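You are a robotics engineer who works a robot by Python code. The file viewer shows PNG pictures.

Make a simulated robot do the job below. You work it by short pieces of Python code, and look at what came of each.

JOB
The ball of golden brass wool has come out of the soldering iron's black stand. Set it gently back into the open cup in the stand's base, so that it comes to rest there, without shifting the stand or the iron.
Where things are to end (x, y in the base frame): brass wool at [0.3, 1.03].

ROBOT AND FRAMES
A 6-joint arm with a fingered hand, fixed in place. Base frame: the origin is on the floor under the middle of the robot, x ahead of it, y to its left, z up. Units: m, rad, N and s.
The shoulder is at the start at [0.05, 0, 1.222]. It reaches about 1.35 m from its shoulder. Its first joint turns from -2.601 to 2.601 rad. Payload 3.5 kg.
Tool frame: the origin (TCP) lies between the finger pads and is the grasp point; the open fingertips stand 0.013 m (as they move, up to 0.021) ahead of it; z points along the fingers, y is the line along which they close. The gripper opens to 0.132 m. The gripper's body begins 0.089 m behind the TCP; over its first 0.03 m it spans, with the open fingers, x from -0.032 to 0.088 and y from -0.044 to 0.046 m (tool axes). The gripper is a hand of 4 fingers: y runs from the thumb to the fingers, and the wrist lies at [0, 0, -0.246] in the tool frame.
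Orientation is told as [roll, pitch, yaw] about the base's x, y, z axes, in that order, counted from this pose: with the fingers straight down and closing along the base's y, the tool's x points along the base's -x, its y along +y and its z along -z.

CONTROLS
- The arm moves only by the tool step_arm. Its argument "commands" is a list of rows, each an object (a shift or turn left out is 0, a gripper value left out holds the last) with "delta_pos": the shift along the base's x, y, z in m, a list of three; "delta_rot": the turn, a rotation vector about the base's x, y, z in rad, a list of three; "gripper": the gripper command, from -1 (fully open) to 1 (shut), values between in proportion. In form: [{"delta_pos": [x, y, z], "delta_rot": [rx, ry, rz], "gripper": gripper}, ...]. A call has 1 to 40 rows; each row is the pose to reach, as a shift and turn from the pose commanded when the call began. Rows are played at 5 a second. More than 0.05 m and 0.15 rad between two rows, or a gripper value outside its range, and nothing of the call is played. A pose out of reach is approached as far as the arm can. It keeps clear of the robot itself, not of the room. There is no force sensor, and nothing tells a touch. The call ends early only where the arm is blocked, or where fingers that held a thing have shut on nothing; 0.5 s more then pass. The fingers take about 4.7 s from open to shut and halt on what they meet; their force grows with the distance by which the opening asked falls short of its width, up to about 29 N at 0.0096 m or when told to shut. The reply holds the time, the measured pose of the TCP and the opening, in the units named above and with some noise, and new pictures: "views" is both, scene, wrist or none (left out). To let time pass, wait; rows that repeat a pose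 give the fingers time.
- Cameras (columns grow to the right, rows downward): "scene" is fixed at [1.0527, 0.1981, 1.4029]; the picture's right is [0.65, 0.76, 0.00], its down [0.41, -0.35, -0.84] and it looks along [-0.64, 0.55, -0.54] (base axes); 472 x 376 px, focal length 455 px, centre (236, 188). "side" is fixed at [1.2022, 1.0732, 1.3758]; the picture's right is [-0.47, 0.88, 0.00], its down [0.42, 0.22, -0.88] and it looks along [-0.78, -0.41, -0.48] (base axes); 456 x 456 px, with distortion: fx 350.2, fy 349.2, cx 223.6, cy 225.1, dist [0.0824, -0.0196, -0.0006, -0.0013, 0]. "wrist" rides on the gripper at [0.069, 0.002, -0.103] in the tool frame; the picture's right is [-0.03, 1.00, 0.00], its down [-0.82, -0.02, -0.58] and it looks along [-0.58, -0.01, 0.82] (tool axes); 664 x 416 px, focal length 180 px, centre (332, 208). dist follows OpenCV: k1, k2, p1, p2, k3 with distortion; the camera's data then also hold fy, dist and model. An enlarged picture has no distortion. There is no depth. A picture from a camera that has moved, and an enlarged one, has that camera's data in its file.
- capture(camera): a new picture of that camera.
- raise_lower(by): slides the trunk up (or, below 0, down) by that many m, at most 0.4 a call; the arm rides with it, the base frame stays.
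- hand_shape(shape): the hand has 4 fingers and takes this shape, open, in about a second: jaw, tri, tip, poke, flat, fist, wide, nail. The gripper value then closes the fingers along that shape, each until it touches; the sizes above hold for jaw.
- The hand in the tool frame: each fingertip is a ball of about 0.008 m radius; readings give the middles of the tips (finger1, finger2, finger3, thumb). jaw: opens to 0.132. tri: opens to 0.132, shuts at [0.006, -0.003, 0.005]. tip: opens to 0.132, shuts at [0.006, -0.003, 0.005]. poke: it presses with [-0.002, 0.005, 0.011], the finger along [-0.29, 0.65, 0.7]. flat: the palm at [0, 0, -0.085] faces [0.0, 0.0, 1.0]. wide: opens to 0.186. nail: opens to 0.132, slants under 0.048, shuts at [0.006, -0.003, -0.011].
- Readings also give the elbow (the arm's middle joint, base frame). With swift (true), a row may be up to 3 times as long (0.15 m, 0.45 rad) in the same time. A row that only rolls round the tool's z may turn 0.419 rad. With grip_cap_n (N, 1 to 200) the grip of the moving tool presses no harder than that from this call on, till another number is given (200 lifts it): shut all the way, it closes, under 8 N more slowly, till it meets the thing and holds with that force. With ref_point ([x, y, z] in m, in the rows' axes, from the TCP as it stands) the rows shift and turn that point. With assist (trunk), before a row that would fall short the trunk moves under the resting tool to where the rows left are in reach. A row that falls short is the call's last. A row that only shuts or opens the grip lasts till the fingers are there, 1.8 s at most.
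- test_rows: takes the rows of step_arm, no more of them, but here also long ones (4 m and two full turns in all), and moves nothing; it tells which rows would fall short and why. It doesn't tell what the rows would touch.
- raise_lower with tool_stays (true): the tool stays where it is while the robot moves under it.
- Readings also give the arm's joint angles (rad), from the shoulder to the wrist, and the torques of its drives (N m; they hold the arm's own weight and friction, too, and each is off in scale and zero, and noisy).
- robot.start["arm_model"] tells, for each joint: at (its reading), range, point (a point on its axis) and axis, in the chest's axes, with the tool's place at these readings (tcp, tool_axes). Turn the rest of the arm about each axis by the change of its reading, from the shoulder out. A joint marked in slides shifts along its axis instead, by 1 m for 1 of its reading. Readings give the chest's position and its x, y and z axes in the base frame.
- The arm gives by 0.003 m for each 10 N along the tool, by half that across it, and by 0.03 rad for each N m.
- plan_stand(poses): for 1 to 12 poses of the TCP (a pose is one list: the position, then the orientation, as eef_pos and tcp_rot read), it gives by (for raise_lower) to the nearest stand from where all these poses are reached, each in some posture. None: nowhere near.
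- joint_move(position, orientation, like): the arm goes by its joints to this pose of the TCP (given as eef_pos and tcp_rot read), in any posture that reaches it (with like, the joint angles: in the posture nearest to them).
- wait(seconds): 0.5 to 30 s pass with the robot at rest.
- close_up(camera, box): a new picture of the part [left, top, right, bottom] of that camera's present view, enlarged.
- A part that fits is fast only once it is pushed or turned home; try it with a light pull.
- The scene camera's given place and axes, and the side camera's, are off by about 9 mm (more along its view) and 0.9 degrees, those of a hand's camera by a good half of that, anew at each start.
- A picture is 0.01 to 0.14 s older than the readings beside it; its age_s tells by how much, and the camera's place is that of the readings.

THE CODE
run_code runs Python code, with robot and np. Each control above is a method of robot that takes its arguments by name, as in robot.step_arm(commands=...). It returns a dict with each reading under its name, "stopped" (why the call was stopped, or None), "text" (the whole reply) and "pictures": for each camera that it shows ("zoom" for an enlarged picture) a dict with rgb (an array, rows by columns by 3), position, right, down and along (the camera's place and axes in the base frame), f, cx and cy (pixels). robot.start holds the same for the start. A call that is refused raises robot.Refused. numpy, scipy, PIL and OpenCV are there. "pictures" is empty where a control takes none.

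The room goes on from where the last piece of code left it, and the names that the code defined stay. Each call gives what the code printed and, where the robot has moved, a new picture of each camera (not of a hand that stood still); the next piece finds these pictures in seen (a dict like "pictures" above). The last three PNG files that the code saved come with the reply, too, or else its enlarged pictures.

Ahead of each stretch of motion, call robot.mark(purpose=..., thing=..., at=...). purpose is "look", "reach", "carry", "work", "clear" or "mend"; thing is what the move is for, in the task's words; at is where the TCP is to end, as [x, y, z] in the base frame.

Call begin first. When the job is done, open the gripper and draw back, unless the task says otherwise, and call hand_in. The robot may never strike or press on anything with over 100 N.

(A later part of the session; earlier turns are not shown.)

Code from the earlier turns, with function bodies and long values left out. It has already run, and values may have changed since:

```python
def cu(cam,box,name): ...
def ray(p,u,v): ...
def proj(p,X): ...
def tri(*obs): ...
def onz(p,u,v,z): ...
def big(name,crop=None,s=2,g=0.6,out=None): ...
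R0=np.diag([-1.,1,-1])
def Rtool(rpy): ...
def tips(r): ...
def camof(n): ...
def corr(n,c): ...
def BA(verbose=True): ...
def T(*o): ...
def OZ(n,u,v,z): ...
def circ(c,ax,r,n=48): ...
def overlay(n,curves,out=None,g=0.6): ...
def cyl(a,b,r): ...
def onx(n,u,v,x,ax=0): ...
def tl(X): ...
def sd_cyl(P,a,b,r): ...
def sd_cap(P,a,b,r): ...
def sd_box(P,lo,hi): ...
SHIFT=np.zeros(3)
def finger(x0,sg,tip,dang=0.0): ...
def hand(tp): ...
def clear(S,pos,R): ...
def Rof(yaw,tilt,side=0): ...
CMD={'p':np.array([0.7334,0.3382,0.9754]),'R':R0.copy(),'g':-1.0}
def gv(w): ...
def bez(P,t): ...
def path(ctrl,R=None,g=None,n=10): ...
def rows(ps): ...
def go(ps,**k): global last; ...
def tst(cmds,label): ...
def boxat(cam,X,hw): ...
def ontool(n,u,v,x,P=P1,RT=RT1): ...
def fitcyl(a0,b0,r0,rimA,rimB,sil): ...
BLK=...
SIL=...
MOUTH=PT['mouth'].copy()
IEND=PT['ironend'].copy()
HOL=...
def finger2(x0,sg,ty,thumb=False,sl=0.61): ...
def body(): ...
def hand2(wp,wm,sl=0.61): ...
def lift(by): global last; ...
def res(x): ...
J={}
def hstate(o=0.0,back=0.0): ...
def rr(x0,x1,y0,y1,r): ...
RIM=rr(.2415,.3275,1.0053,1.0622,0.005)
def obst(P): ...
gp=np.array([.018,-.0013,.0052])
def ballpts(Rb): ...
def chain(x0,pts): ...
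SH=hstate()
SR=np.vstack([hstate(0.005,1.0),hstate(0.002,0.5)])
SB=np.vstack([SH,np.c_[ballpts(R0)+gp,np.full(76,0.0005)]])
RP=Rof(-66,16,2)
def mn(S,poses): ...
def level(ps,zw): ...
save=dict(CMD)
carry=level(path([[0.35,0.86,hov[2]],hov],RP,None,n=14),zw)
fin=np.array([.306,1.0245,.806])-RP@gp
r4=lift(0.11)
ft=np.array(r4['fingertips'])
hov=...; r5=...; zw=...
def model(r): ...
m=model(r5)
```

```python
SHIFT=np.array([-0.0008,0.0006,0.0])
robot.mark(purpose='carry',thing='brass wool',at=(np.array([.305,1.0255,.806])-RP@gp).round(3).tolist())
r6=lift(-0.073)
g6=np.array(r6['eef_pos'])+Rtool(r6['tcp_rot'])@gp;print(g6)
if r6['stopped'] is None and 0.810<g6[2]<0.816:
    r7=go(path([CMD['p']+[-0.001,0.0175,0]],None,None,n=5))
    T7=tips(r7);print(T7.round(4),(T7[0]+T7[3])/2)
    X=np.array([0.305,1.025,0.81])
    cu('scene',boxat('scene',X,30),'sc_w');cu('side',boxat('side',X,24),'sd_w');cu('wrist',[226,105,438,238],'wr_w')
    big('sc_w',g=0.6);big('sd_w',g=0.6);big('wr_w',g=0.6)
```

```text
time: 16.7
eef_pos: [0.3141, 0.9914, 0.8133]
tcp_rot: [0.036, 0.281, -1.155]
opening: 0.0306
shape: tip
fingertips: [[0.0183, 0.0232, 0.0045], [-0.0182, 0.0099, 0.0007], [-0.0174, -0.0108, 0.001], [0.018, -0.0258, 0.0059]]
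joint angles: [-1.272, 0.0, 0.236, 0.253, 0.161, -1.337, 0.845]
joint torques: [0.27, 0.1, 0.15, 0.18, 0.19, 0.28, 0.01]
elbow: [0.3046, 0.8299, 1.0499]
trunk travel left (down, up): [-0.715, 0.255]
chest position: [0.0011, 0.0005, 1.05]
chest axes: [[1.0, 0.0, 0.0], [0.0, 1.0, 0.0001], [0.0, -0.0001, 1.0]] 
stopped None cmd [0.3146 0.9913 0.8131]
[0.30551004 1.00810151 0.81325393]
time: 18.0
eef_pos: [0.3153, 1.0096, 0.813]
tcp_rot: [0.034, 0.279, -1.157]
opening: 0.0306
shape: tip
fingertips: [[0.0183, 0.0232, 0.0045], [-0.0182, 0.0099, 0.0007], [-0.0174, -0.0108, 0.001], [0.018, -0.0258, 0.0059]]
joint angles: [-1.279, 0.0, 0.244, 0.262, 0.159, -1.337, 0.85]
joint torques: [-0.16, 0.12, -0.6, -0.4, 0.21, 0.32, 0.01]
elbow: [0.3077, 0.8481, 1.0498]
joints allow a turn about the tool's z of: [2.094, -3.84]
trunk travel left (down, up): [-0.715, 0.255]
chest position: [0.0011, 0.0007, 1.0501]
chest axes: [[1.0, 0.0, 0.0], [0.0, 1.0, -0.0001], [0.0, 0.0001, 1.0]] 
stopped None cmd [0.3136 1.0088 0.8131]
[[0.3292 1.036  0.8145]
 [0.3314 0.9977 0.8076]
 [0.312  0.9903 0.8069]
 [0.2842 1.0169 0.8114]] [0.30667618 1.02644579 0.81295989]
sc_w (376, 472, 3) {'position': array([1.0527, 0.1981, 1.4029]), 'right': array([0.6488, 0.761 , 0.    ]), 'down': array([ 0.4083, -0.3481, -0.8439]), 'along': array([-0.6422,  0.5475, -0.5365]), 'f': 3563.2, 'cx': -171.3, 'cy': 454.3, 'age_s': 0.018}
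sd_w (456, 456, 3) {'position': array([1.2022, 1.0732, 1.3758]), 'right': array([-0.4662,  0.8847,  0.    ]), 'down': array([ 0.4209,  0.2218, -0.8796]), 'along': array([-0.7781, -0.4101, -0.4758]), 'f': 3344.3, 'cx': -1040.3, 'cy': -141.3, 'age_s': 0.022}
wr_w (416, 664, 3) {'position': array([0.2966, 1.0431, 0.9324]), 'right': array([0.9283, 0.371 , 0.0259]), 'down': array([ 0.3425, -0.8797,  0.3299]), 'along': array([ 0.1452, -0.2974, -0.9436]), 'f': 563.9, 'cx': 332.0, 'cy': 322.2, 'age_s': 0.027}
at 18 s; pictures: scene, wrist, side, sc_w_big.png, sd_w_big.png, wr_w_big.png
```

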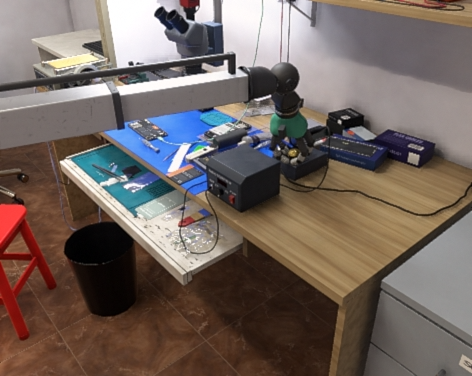

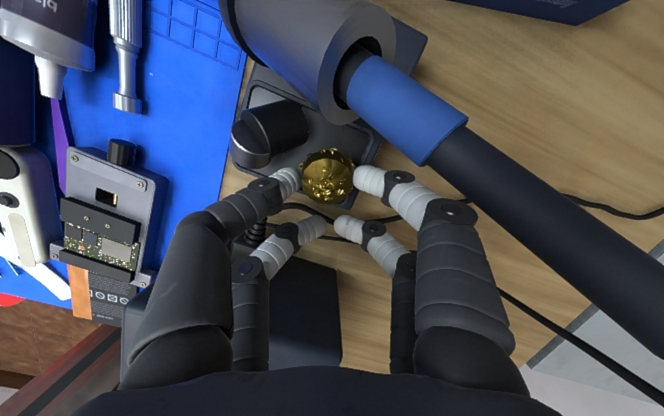

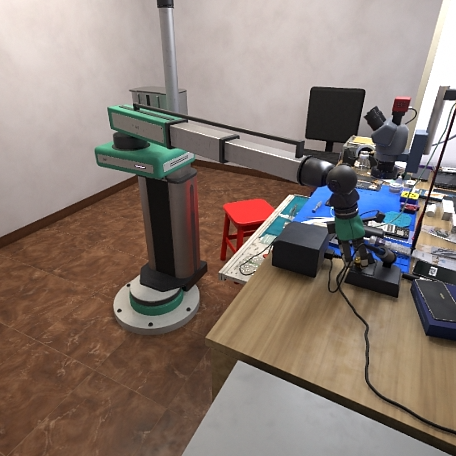

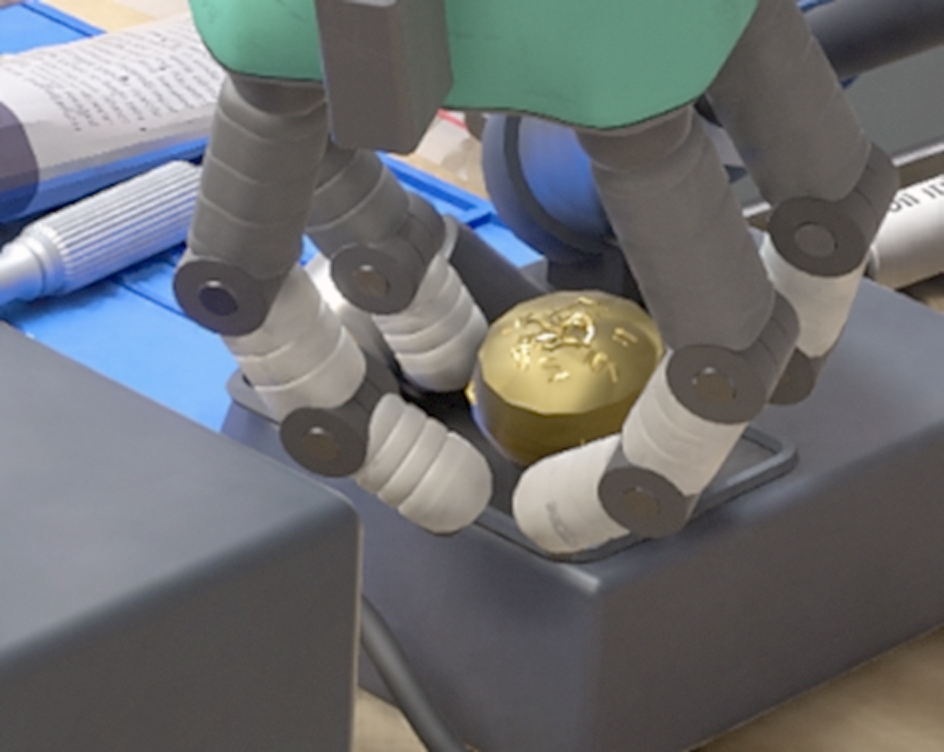

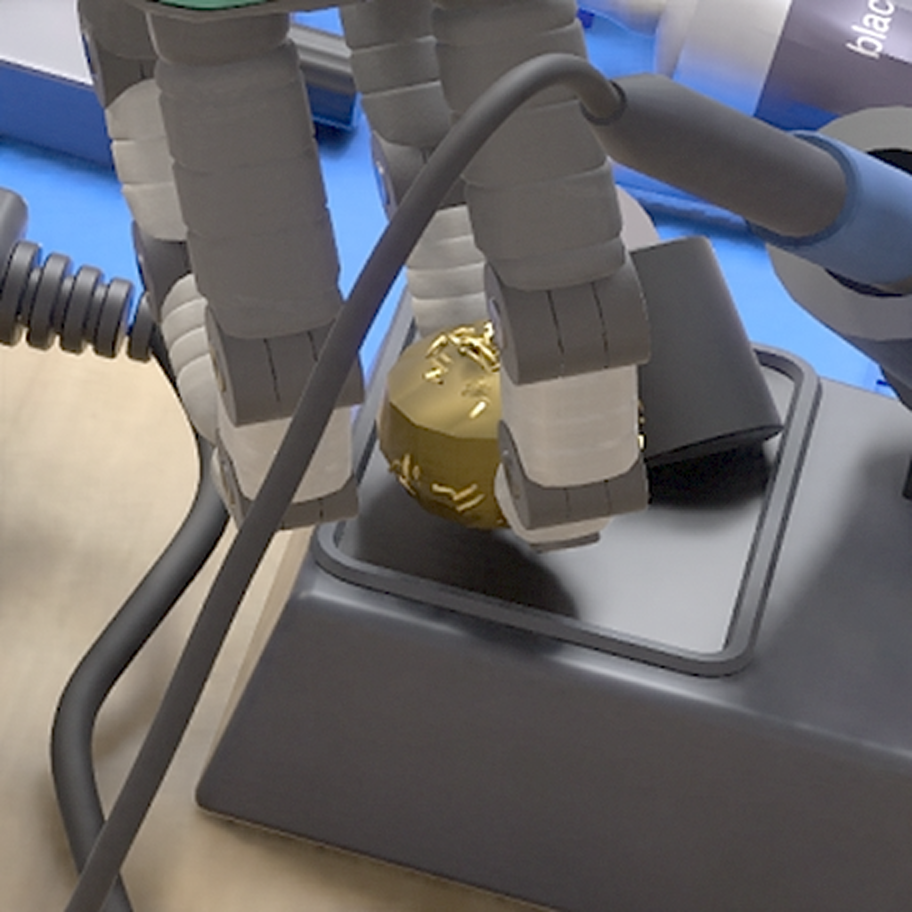

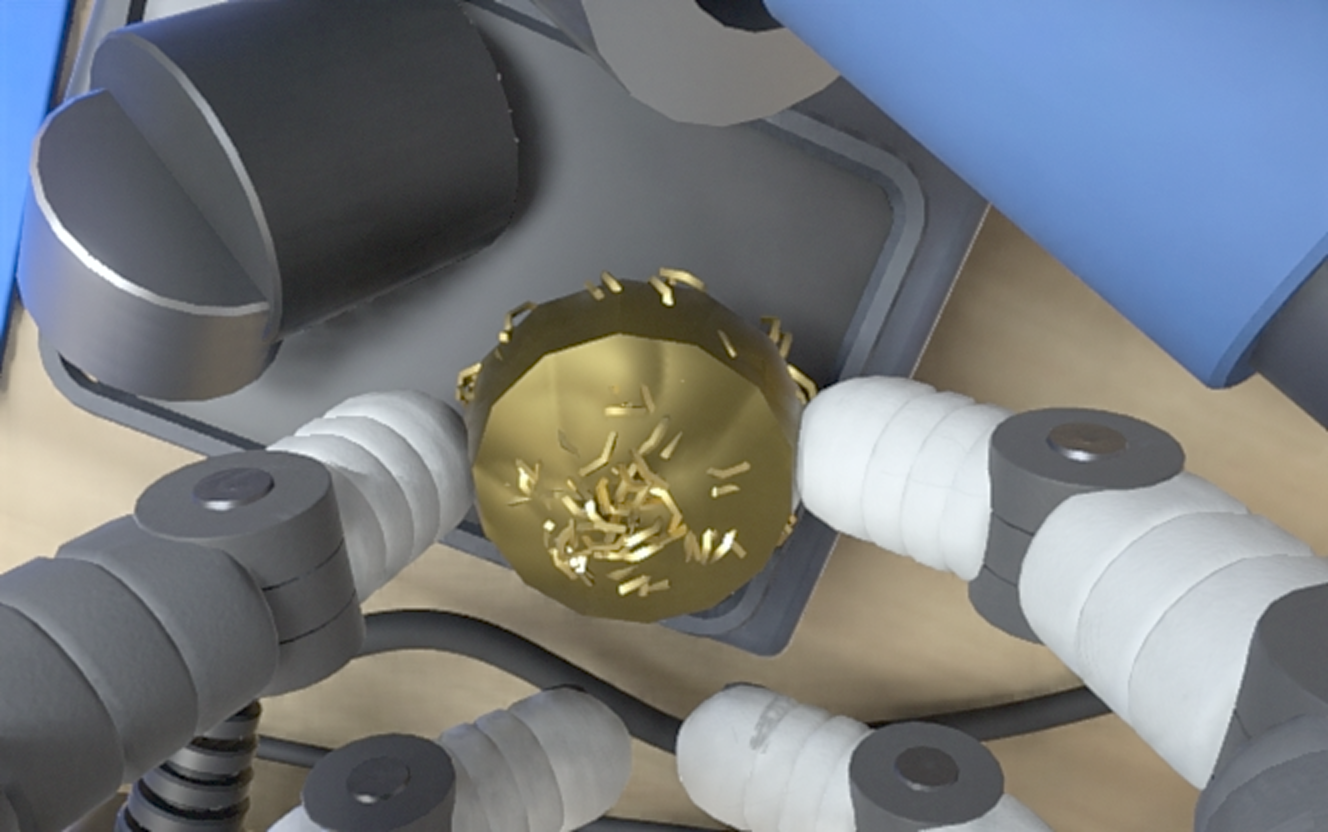

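```python
P=np.array(r7['eef_pos']);R=Rtool(r7['tcp_rot']);g=P+R@gp;ax=-R[:,2]
m=[RIM+[0,0,0.0013]+SHIFT,circ(g+ax*0.005,ax,0.016),circ(g-ax*0.005,ax,0.0175),circ(g-ax*0.010,ax,0.014)]
for n in('sc_w','sd_w','wr_w'):overlay(n,m)
for uv in [(850,370),(905,215),(470,540),(725,612),(200,430)]:print(uv,OZ('wr_w',*uv,0.7937))
print('stand corner',T(('wr_w',775,648),('sd_w',305,597),('sc_w',591,583)))
print('rim far corner',T(('wr_w',904,180),('sd_w',738,660),('sc_w',790,452)))
for dz in(0.006,0.007,0.008,0.009):
    print(dz,'ball low',round(circ(g-ax*0.010,ax,0.014)[:,2].min()-dz,4),mn(SH,[(P-[0,0,dz],R)]),mn(SR,[(P-[0,0,dz],R)]))
```

```text
(850, 370) [0.3263 1.0417 0.7937]
(905, 215) [0.3249 1.0596 0.7937]
(470, 540) [0.2912 1.0057 0.7937]
(725, 612) [0.3241 1.0086 0.7937]
(200, 430) [0.2573 1.0068 0.7937]
stand corner (array([0.3325, 1.0051, 0.7899]), [0.0006, 0.0004, 0.0009])
rim far corner (array([0.3236, 1.0633, 0.7922]), [0.0003, 0.0005, 0.0005])
0.006 ball low 0.7934 {'black': 0.009, 'silver': 0.0093, 'iron': 0.009, 'stand': 0.0018, 'plug': 0.0201} {'black': 0.0071, 'silver': 0.0059, 'iron': 0.0085, 'stand': 0.0036, 'station': 0.0284, 'plug': 0.0096}
0.007 ball low 0.7924 {'black': 0.009, 'silver': 0.0092, 'iron': 0.0094, 'stand': 0.0008, 'plug': 0.0193} {'black': 0.0071, 'silver': 0.0057, 'iron': 0.0089, 'stand': 0.0026, 'station': 0.0284, 'plug': 0.009}
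0.008 ball low 0.7914 {'black': 0.0091, 'silver': 0.0091, 'iron': 0.0098, 'stand': -0.0002, 'plug': 0.0185} {'black': 0.0072, 'silver': 0.0056, 'iron': 0.0094, 'stand': 0.0016, 'station': 0.0283, 'plug': 0.0084}
0.009 ball low 0.7904 {'black': 0.0091, 'silver': 0.0089, 'iron': 0.0102, 'stand': -0.0012, 'station': 0.0298, 'plug': 0.0177} {'black': 0.0073, 'silver': 0.0055, 'iron': 0.0098, 'stand': 0.0006, 'station': 0.0283, 'plug': 0.0079}
at 18 s; pictures: sc_w_ov.png, sd_w_ov.png, wr_w_ov.png
```

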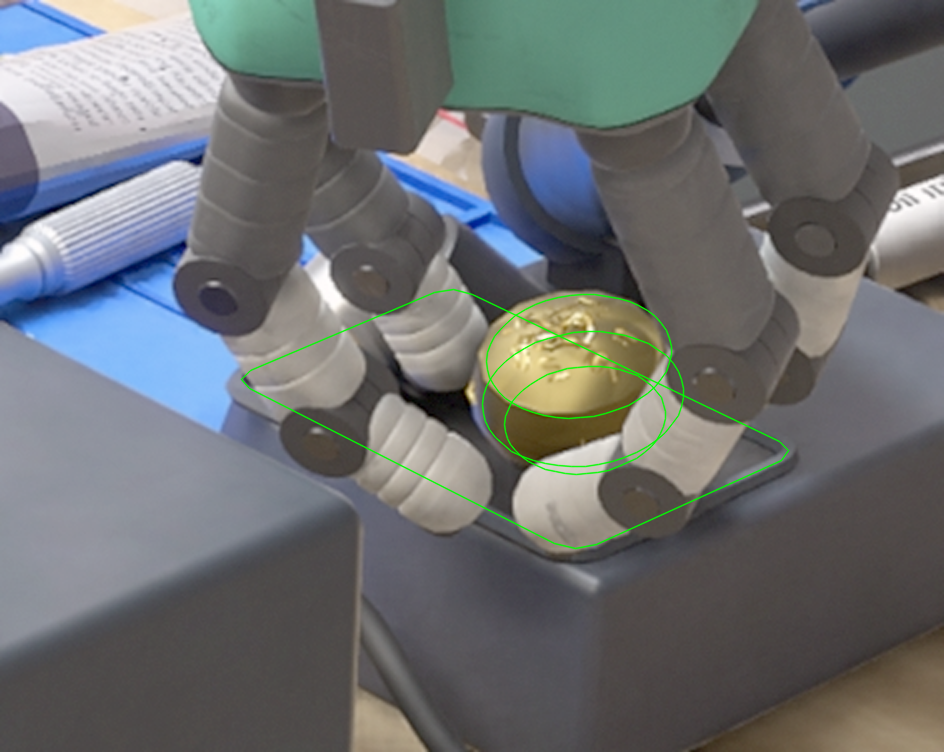

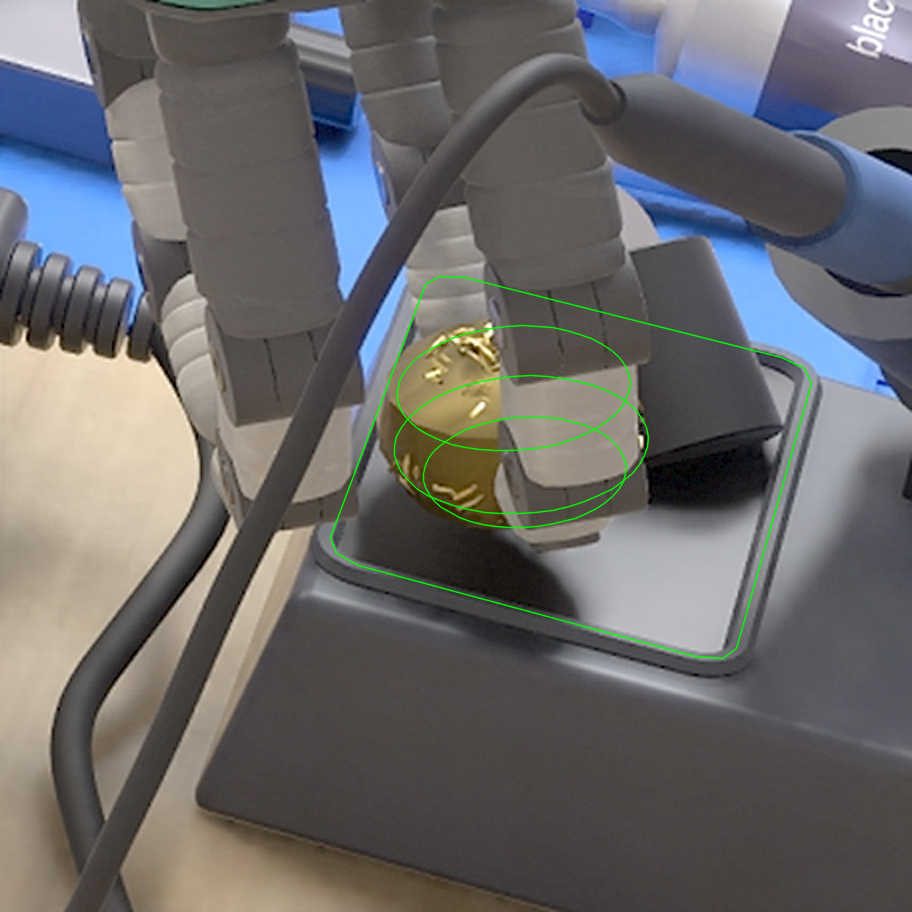

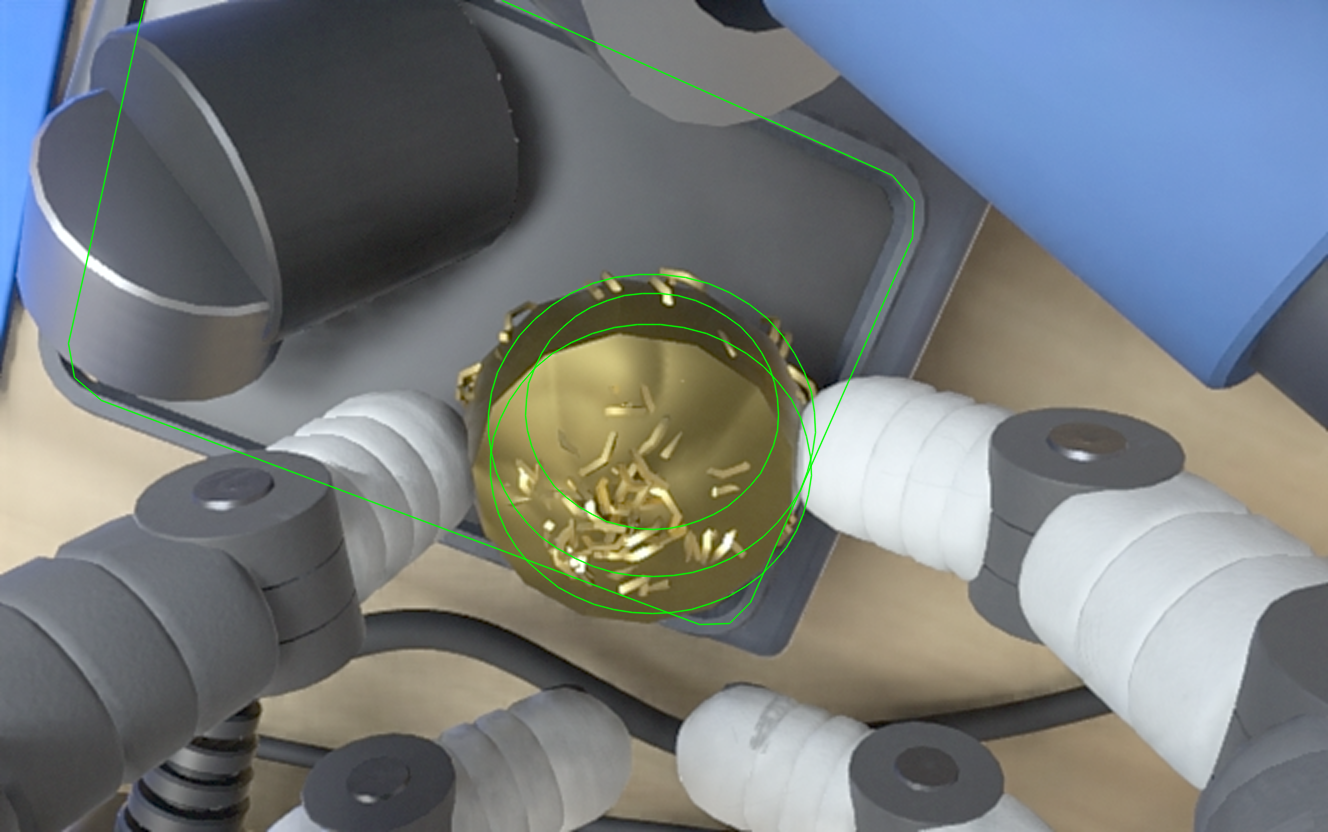

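```python
robot.mark(purpose='carry',thing='brass wool',at=[0.314,1.009,0.806])
r8=lift(-0.0075)
T8=tips(r8);print((T8[0]+T8[3])/2)
cu('scene',boxat('scene',X,30),'sc_x');cu('side',boxat('side',X,24),'sd_x');cu('wrist',[226,105,438,238],'wr_x')
big('sc_x',g=0.6);big('sd_x',g=0.6);big('wr_x',g=0.6)
```

```text
time: 18.8
eef_pos: [0.313, 1.0083, 0.8064]
tcp_rot: [0.034, 0.281, -1.155]
opening: 0.0306
shape: tip
fingertips: [[0.0183, 0.0232, 0.0045], [-0.0182, 0.0099, 0.0007], [-0.0174, -0.0108, 0.001], [0.018, -0.0258, 0.0059]]
joint angles: [-1.279, 0.0, 0.243, 0.262, 0.159, -1.337, 0.85]
joint torques: [0.06, 0.12, -0.18, -0.12, 0.2, 0.27, 0.01]
elbow: [0.3049, 0.8459, 1.0433]
trunk travel left (down, up): [-0.707, 0.263]
chest position: [0.0002, 0.0001, 1.0439]
chest axes: [[1.0, 0.0, 0.0], [0.0, 1.0, 0.0], [0.0, 0.0, 1.0]] 
stopped None cmd [0.3136 1.0088 0.8056]
[0.30434249 1.02512855 0.80639768]
sc_x (376, 472, 3) {'position': array([1.0527, 0.1981, 1.4029]), 'right': array([0.6488, 0.761 , 0.    ]), 'down': array([ 0.4083, -0.3481, -0.8439]), 'along': array([-0.6422,  0.5475, -0.5365]), 'f': 3563.2, 'cx': -171.3, 'cy': 454.3, 'age_s': 0.046}
sd_x (456, 456, 3) {'position': array([1.2022, 1.0732, 1.3758]), 'right': array([-0.4662,  0.8847,  0.    ]), 'down': array([ 0.4209,  0.2218, -0.8796]), 'along': array([-0.7781, -0.4101, -0.4758]), 'f': 3344.3, 'cx': -1040.3, 'cy': -141.3, 'age_s': 0.05}
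wr_x (416, 664, 3) {'position': array([0.2964, 1.043 , 0.9255]), 'right': array([0.9279, 0.3718, 0.0254]), 'down': array([ 0.3436, -0.8798,  0.3284]), 'along': array([ 0.1445, -0.296 , -0.9442]), 'f': 563.9, 'cx': 332.0, 'cy': 322.2, 'age_s': 0.021}
at 19 s; pictures: scene, wrist, side, sc_x_big.png, sd_x_big.png, wr_x_big.png
```

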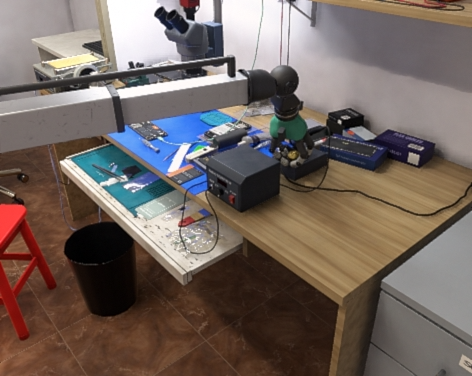

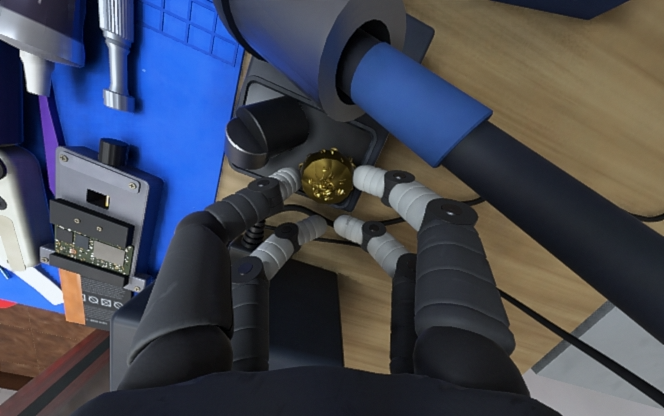

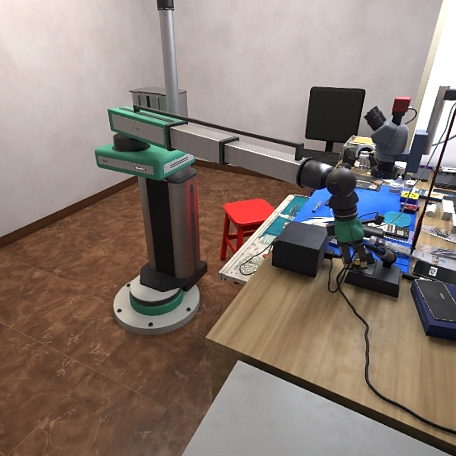

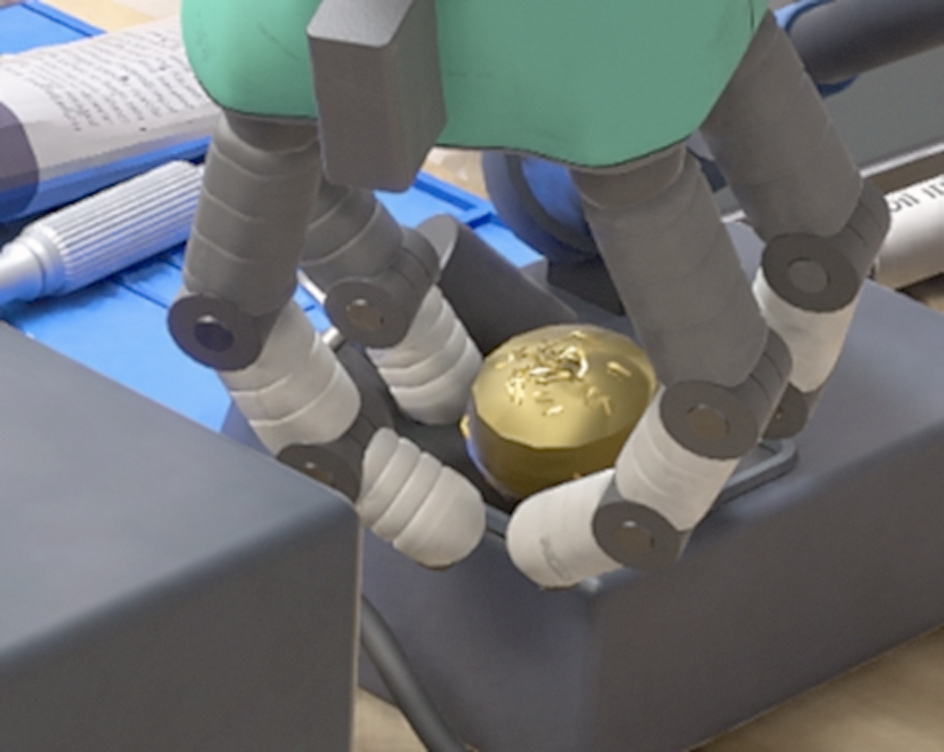

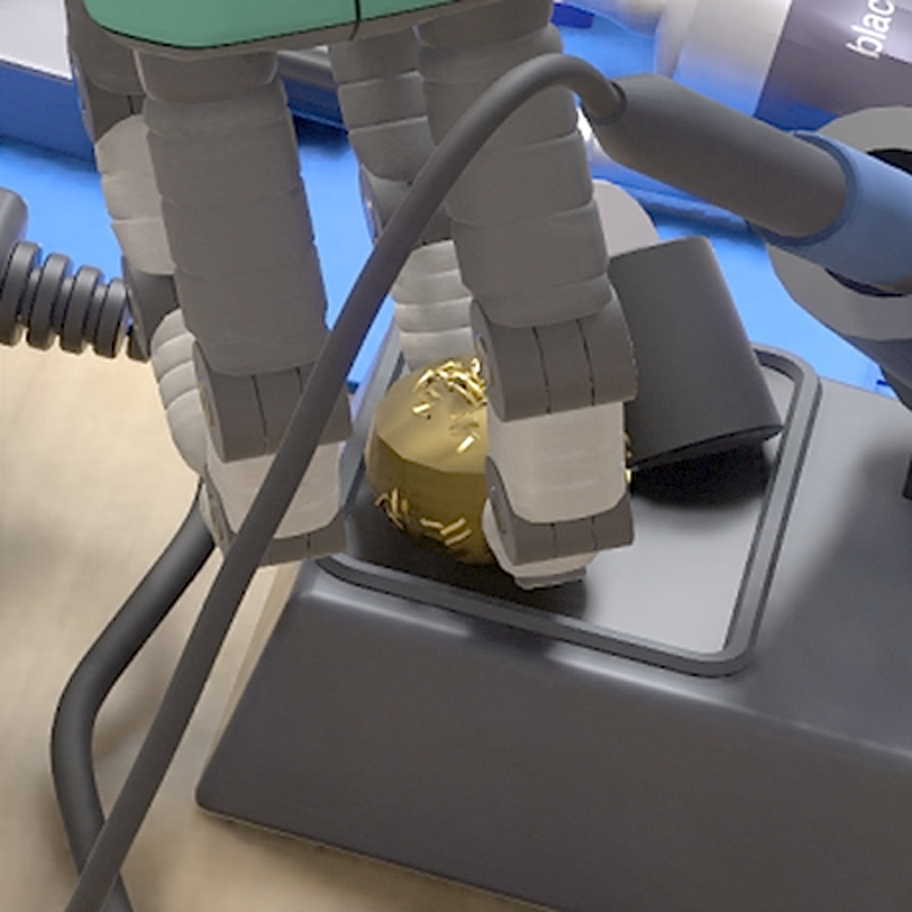

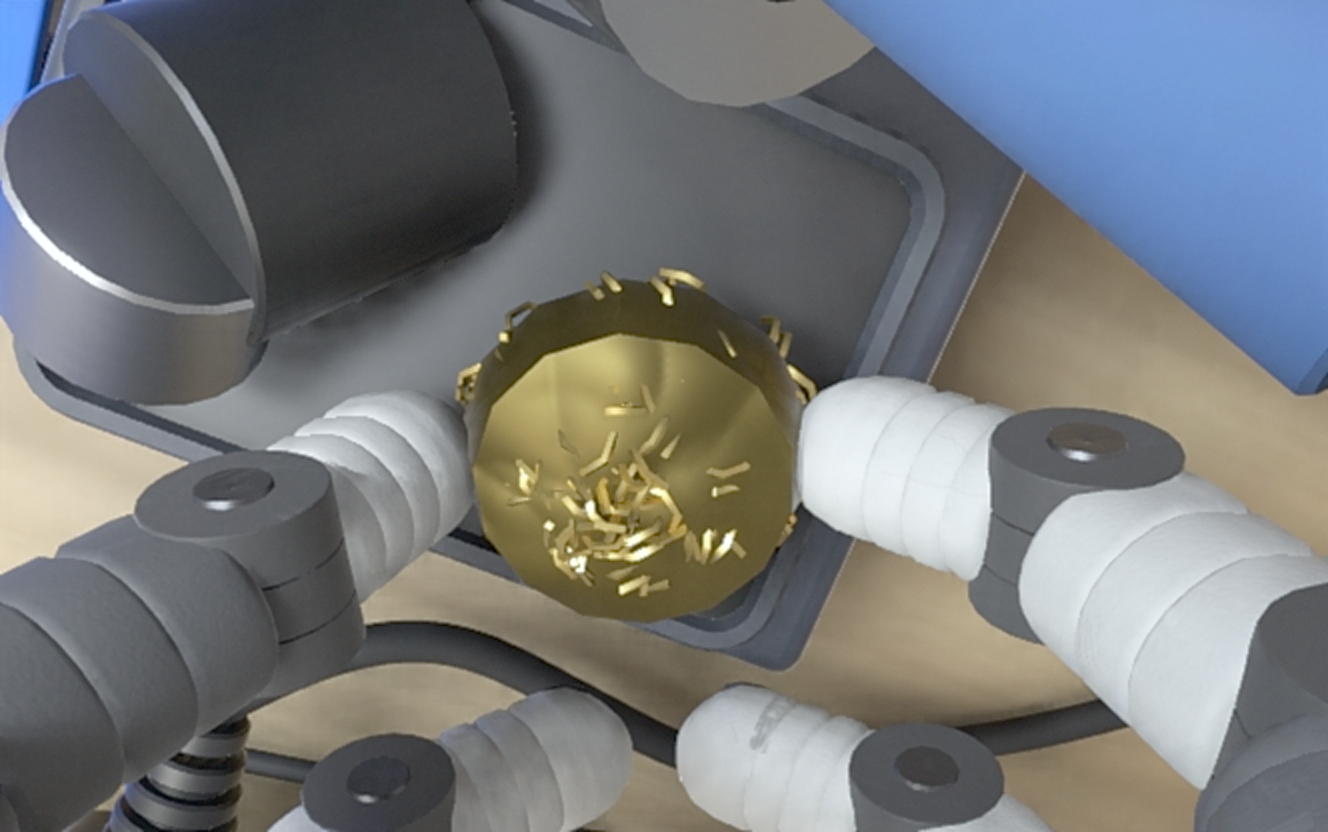

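```python
robot.mark(purpose='clear',thing='brass wool',at=[0.313,0.989,0.96])
r9=go([(CMD['p'],CMD['R'],gv(w)) for w in(0.032,0.036,0.040,0.044)])
cu('scene',boxat('scene',X,30),'sc_y');cu('side',boxat('side',X,24),'sd_y');cu('wrist',[226,105,438,238],'wr_y')
big('sc_y',g=0.6);big('sd_y',g=0.6);big('wr_y',g=0.6)
SO=hstate(0.006,1.0)
for dx,dy in((0,-0.015),(0,-0.018),(-0.004,-0.018),(0,-0.021),(-0.004,-0.021)):
    q=CMD['p']+[dx,dy,0]
    print(dx,dy,mn(SO,[(CMD['p']+(q-CMD['p'])*t,RP) for t in np.linspace(0,1,6)]),mn(SO,[(q+[0,0,z],RP) for z in np.linspace(0,.15,40)]))
```

```text
time: 20.5
eef_pos: [0.313, 1.0084, 0.8063]
tcp_rot: [0.036, 0.28, -1.155]
opening: 0.0455
shape: tip
fingertips: [[0.0179, 0.0283, 0.0057], [-0.0177, 0.0324, 0.0053], [-0.0183, -0.0286, 0.0044], [0.0178, -0.0299, 0.0051]]
joint angles: [-1.279, 0.0, 0.243, 0.262, 0.159, -1.337, 0.85]
joint torques: [0.51, 0.09, -0.22, 0.06, 0.27, 0.31, -0.02]
elbow: [0.3049, 0.8459, 1.0433]
joints allow a turn about the tool's z of: [2.094, -3.84]
trunk travel left (down, up): [-0.707, 0.263]
chest position: [0.0002, 0.0001, 1.044]
chest axes: [[1.0, 0.0, 0.0], [0.0, 1.0, -0.0001], [0.0, 0.0001, 1.0]] 
stopped None cmd [0.3136 1.0088 0.8056]
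sc_y (376, 472, 3) {'position': array([1.0527, 0.1981, 1.4029]), 'right': array([0.6488, 0.761 , 0.    ]), 'down': array([ 0.4083, -0.3481, -0.8439]), 'along': array([-0.6422,  0.5475, -0.5365]), 'f': 3563.2, 'cx': -171.3, 'cy': 454.3, 'age_s': 0.048}
sd_y (456, 456, 3) {'position': array([1.2022, 1.0732, 1.3758]), 'right': array([-0.4662,  0.8847,  0.    ]), 'down': array([ 0.4209,  0.2218, -0.8796]), 'along': array([-0.7781, -0.4101, -0.4758]), 'f': 3344.3, 'cx': -1040.3, 'cy': -141.3, 'age_s': 0.019}
wr_y (416, 664, 3) {'position': array([0.2964, 1.0431, 0.9254]), 'right': array([0.9279, 0.3718, 0.0254]), 'down': array([ 0.3435, -0.8798,  0.3286]), 'along': array([ 0.1446, -0.2962, -0.9441]), 'f': 563.9, 'cx': 332.0, 'cy': 322.2, 'age_s': 0.024}
0 -0.015 {'black': 0.0063, 'silver': 0.0039, 'iron': 0.0097, 'stand': -0.0008, 'station': 0.0124, 'plug': 0.0075} {'black': 0.0183, 'silver': 0.0133, 'iron': 0.0064, 'cord': 0.0196, 'stand': 0.0016, 'station': 0.0124, 'plug': 0.0075}
0 -0.018 {'black': 0.0063, 'silver': 0.0039, 'iron': 0.0097, 'stand': -0.0007, 'station': 0.0094, 'plug': 0.0075} {'black': 0.021, 'silver': 0.0157, 'iron': 0.0092, 'cord': 0.0211, 'stand': 0.0033, 'station': 0.0094, 'plug': 0.0075}
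-0.004 -0.018 {'black': 0.0063, 'silver': 0.0039, 'iron': 0.0097, 'stand': -0.0007, 'station': 0.0094, 'plug': 0.0043} {'black': 0.0196, 'silver': 0.0137, 'iron': 0.0107, 'cord': 0.0245, 'stand': 0.003, 'station': 0.0094, 'plug': 0.0043}
0 -0.021 {'black': 0.0063, 'silver': 0.0039, 'iron': 0.0097, 'stand': -0.0001, 'station': 0.0065, 'plug': 0.0071} {'black': 0.0238, 'silver': 0.0182, 'iron': 0.012, 'cord': 0.0228, 'stand': 0.0052, 'station': 0.0065, 'plug': 0.0071}
-0.004 -0.021 {'black': 0.0063, 'silver': 0.0039, 'iron': 0.0097, 'stand': -0.0001, 'station': 0.0065, 'plug': 0.0043} {'black': 0.0224, 'silver': 0.0163, 'iron': 0.0135, 'cord': 0.0261, 'stand': 0.003, 'station': 0.0065, 'plug': 0.0043}
at 20 s; pictures: scene, wrist, side, sc_y_big.png, sd_y_big.png, wr_y_big.png
```

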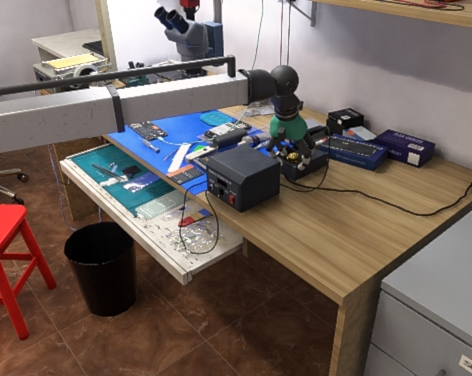

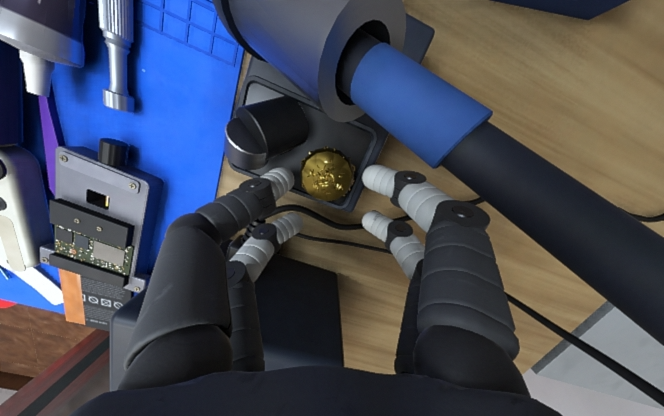

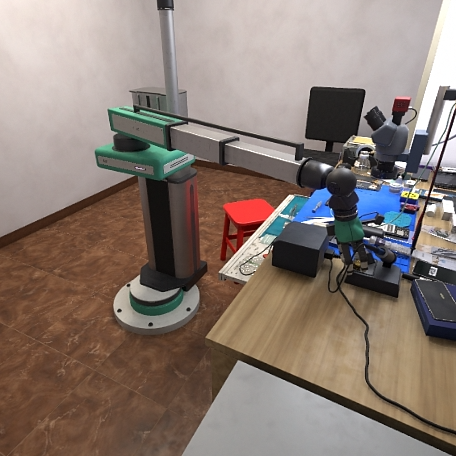

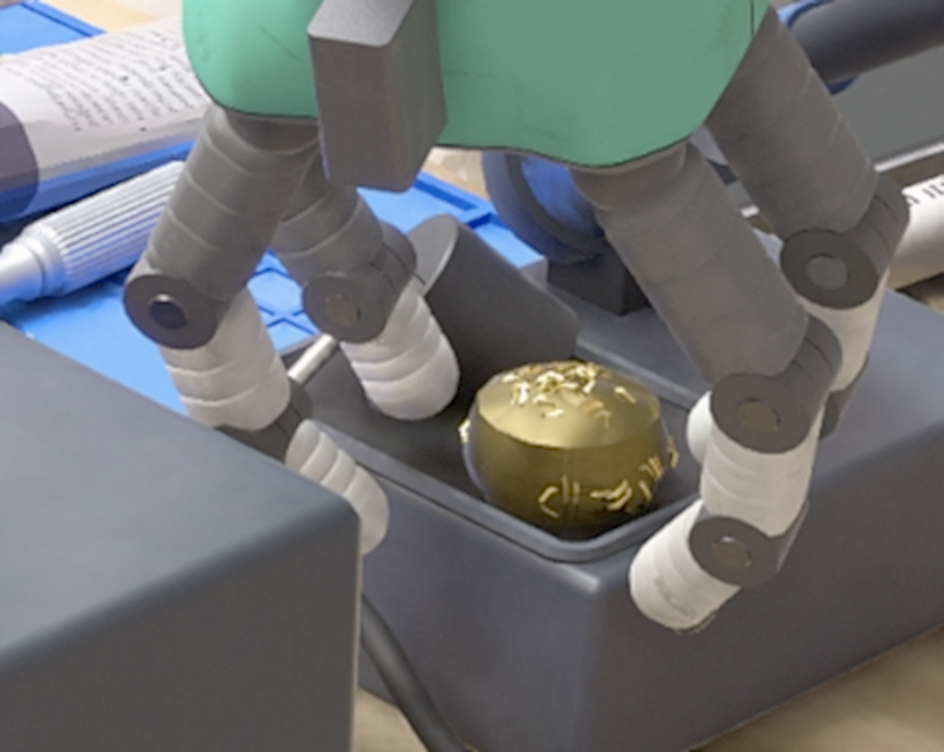

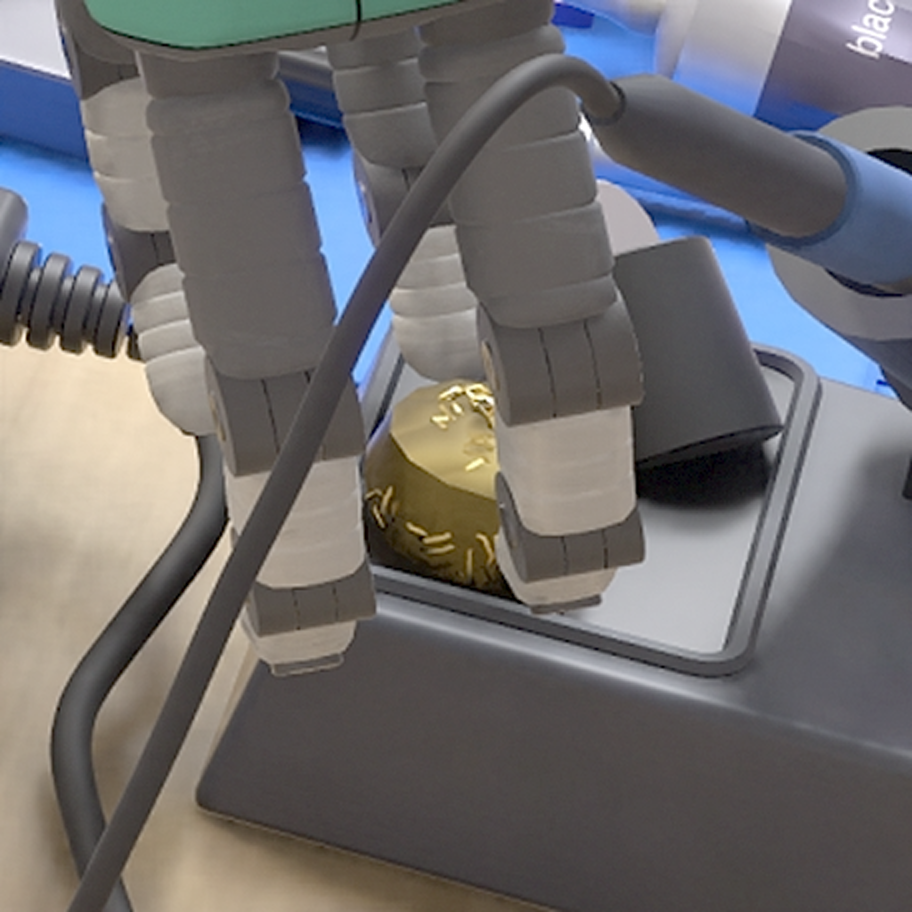

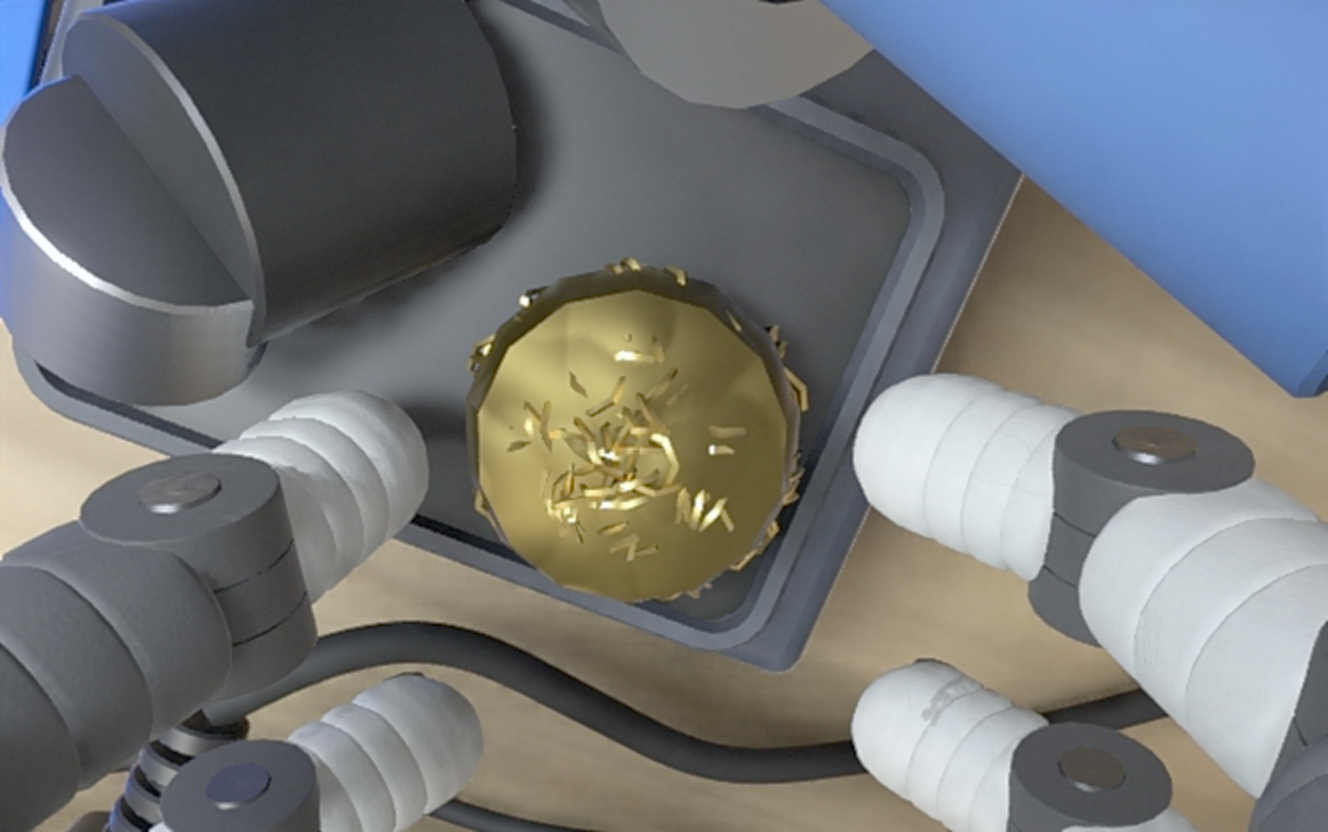

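```python
robot.mark(purpose='clear',thing='brass wool',at=[0.314,0.989,0.966])
a=lift(0.009)
b=go(path([CMD['p']+[0,-0.020,0]],None,None,n=4)) if a['stopped'] is None else None
if b and b['stopped'] is None:
    r10=lift(0.15)
cu('scene',[255,110,345,190],'sc_end');cu('side',[335,225,415,305],'sd_end');cu('wrist',[260,70,400,158],'wr_end')
big('sc_end',g=0.6);big('sd_end',g=0.6);big('wr_end',g=0.6)
```

```text
time: 21.1
eef_pos: [0.3138, 1.0083, 0.8147]
tcp_rot: [0.035, 0.282, -1.155]
opening: 0.0453
shape: tip
fingertips: [[0.0179, 0.0283, 0.0057], [-0.0175, 0.0296, 0.005], [-0.0183, -0.0286, 0.0044], [0.0178, -0.0299, 0.0051]]
joint angles: [-1.279, 0.0, 0.243, 0.262, 0.159, -1.337, 0.85]
joint torques: [-0.04, 0.13, 0.3, 0.29, 0.17, 0.26, 0.01]
elbow: [0.3046, 0.8487, 1.0508]
trunk travel left (down, up): [-0.716, 0.254]
chest position: [-0.0008, -0.0006, 1.052]
chest axes: [[1.0, 0.0, 0.0], [0.0, 1.0, 0.0001], [0.0, -0.0001, 1.0]] 
stopped None cmd [0.3136 1.0088 0.8146]
time: 22.3
eef_pos: [0.3143, 0.9884, 0.815]
tcp_rot: [0.035, 0.282, -1.155]
opening: 0.0453
shape: tip
fingertips: [[0.0179, 0.0283, 0.0057], [-0.0175, 0.0296, 0.005], [-0.0183, -0.0286, 0.0044], [0.0178, -0.0299, 0.0051]]
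joint angles: [-1.272, 0.0, 0.234, 0.251, 0.161, -1.337, 0.843]
joint torques: [-0.16, 0.11, 0.41, 0.01, 0.22, 0.21, 0.01]
elbow: [0.3043, 0.8258, 1.0494]
joints allow a turn about the tool's z of: [2.094, -3.84]
trunk travel left (down, up): [-0.716, 0.254]
chest position: [-0.0008, -0.0005, 1.0515]
chest axes: [[1.0, 0.0, 0.0], [0.0, 1.0, 0.0], [0.0, 0.0, 1.0]] 
stopped None cmd [0.3136 0.9888 0.8146]
time: 24.4
eef_pos: [0.3145, 0.9895, 0.9648]
tcp_rot: [0.035, 0.282, -1.155]
opening: 0.0453
shape: tip
fingertips: [[0.0179, 0.0283, 0.0057], [-0.0175, 0.0296, 0.005], [-0.0183, -0.0286, 0.0044], [0.0178, -0.0299, 0.0051]]
joint angles: [-1.272, 0.0, 0.234, 0.251, 0.161, -1.337, 0.845]
joint torques: [0.22, 0.12, -0.14, 0.05, 0.28, 0.32, -0.01]
elbow: [0.303, 0.8256, 1.202]
trunk travel left (down, up): [-0.866, 0.104]
chest position: [-0.0004, -0.0004, 1.2006]
chest axes: [[1.0, 0.0, 0.0], [0.0, 1.0, -0.0001], [0.0, 0.0001, 1.0]] 
stopped None cmd [0.3136 0.9888 0.9646]
sc_end (376, 472, 3) {'position': array([1.0527, 0.1981, 1.4029]), 'right': array([0.6488, 0.761 , 0.    ]), 'down': array([ 0.4083, -0.3481, -0.8439]), 'along': array([-0.6422,  0.5475, -0.5365]), 'f': 2137.9, 'cx': -64.8, 'cy': 366.6, 'age_s': 0.024}
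sd_end (456, 456, 3) {'position': array([1.2022, 1.0732, 1.3758]), 'right': array([-0.4662,  0.8847,  0.    ]), 'down': array([ 0.4209,  0.2218, -0.8796]), 'along': array([-0.7781, -0.4101, -0.4758]), 'f': 2012.7, 'cx': -628.2, 'cy': 0.4, 'age_s': 0.029}
wr_end (416, 664, 3) {'position': array([0.2967, 1.0224, 1.0834]), 'right': array([0.9285, 0.3707, 0.0243]), 'down': array([ 0.3428, -0.8801,  0.3287]), 'along': array([ 0.1431, -0.2969, -0.9441]), 'f': 852.3, 'cx': 341.5, 'cy': 652.4, 'age_s': 0.033}
at 24 s; pictures: scene, wrist, side, sc_end_big.png, sd_end_big.png, wr_end_big.png
```

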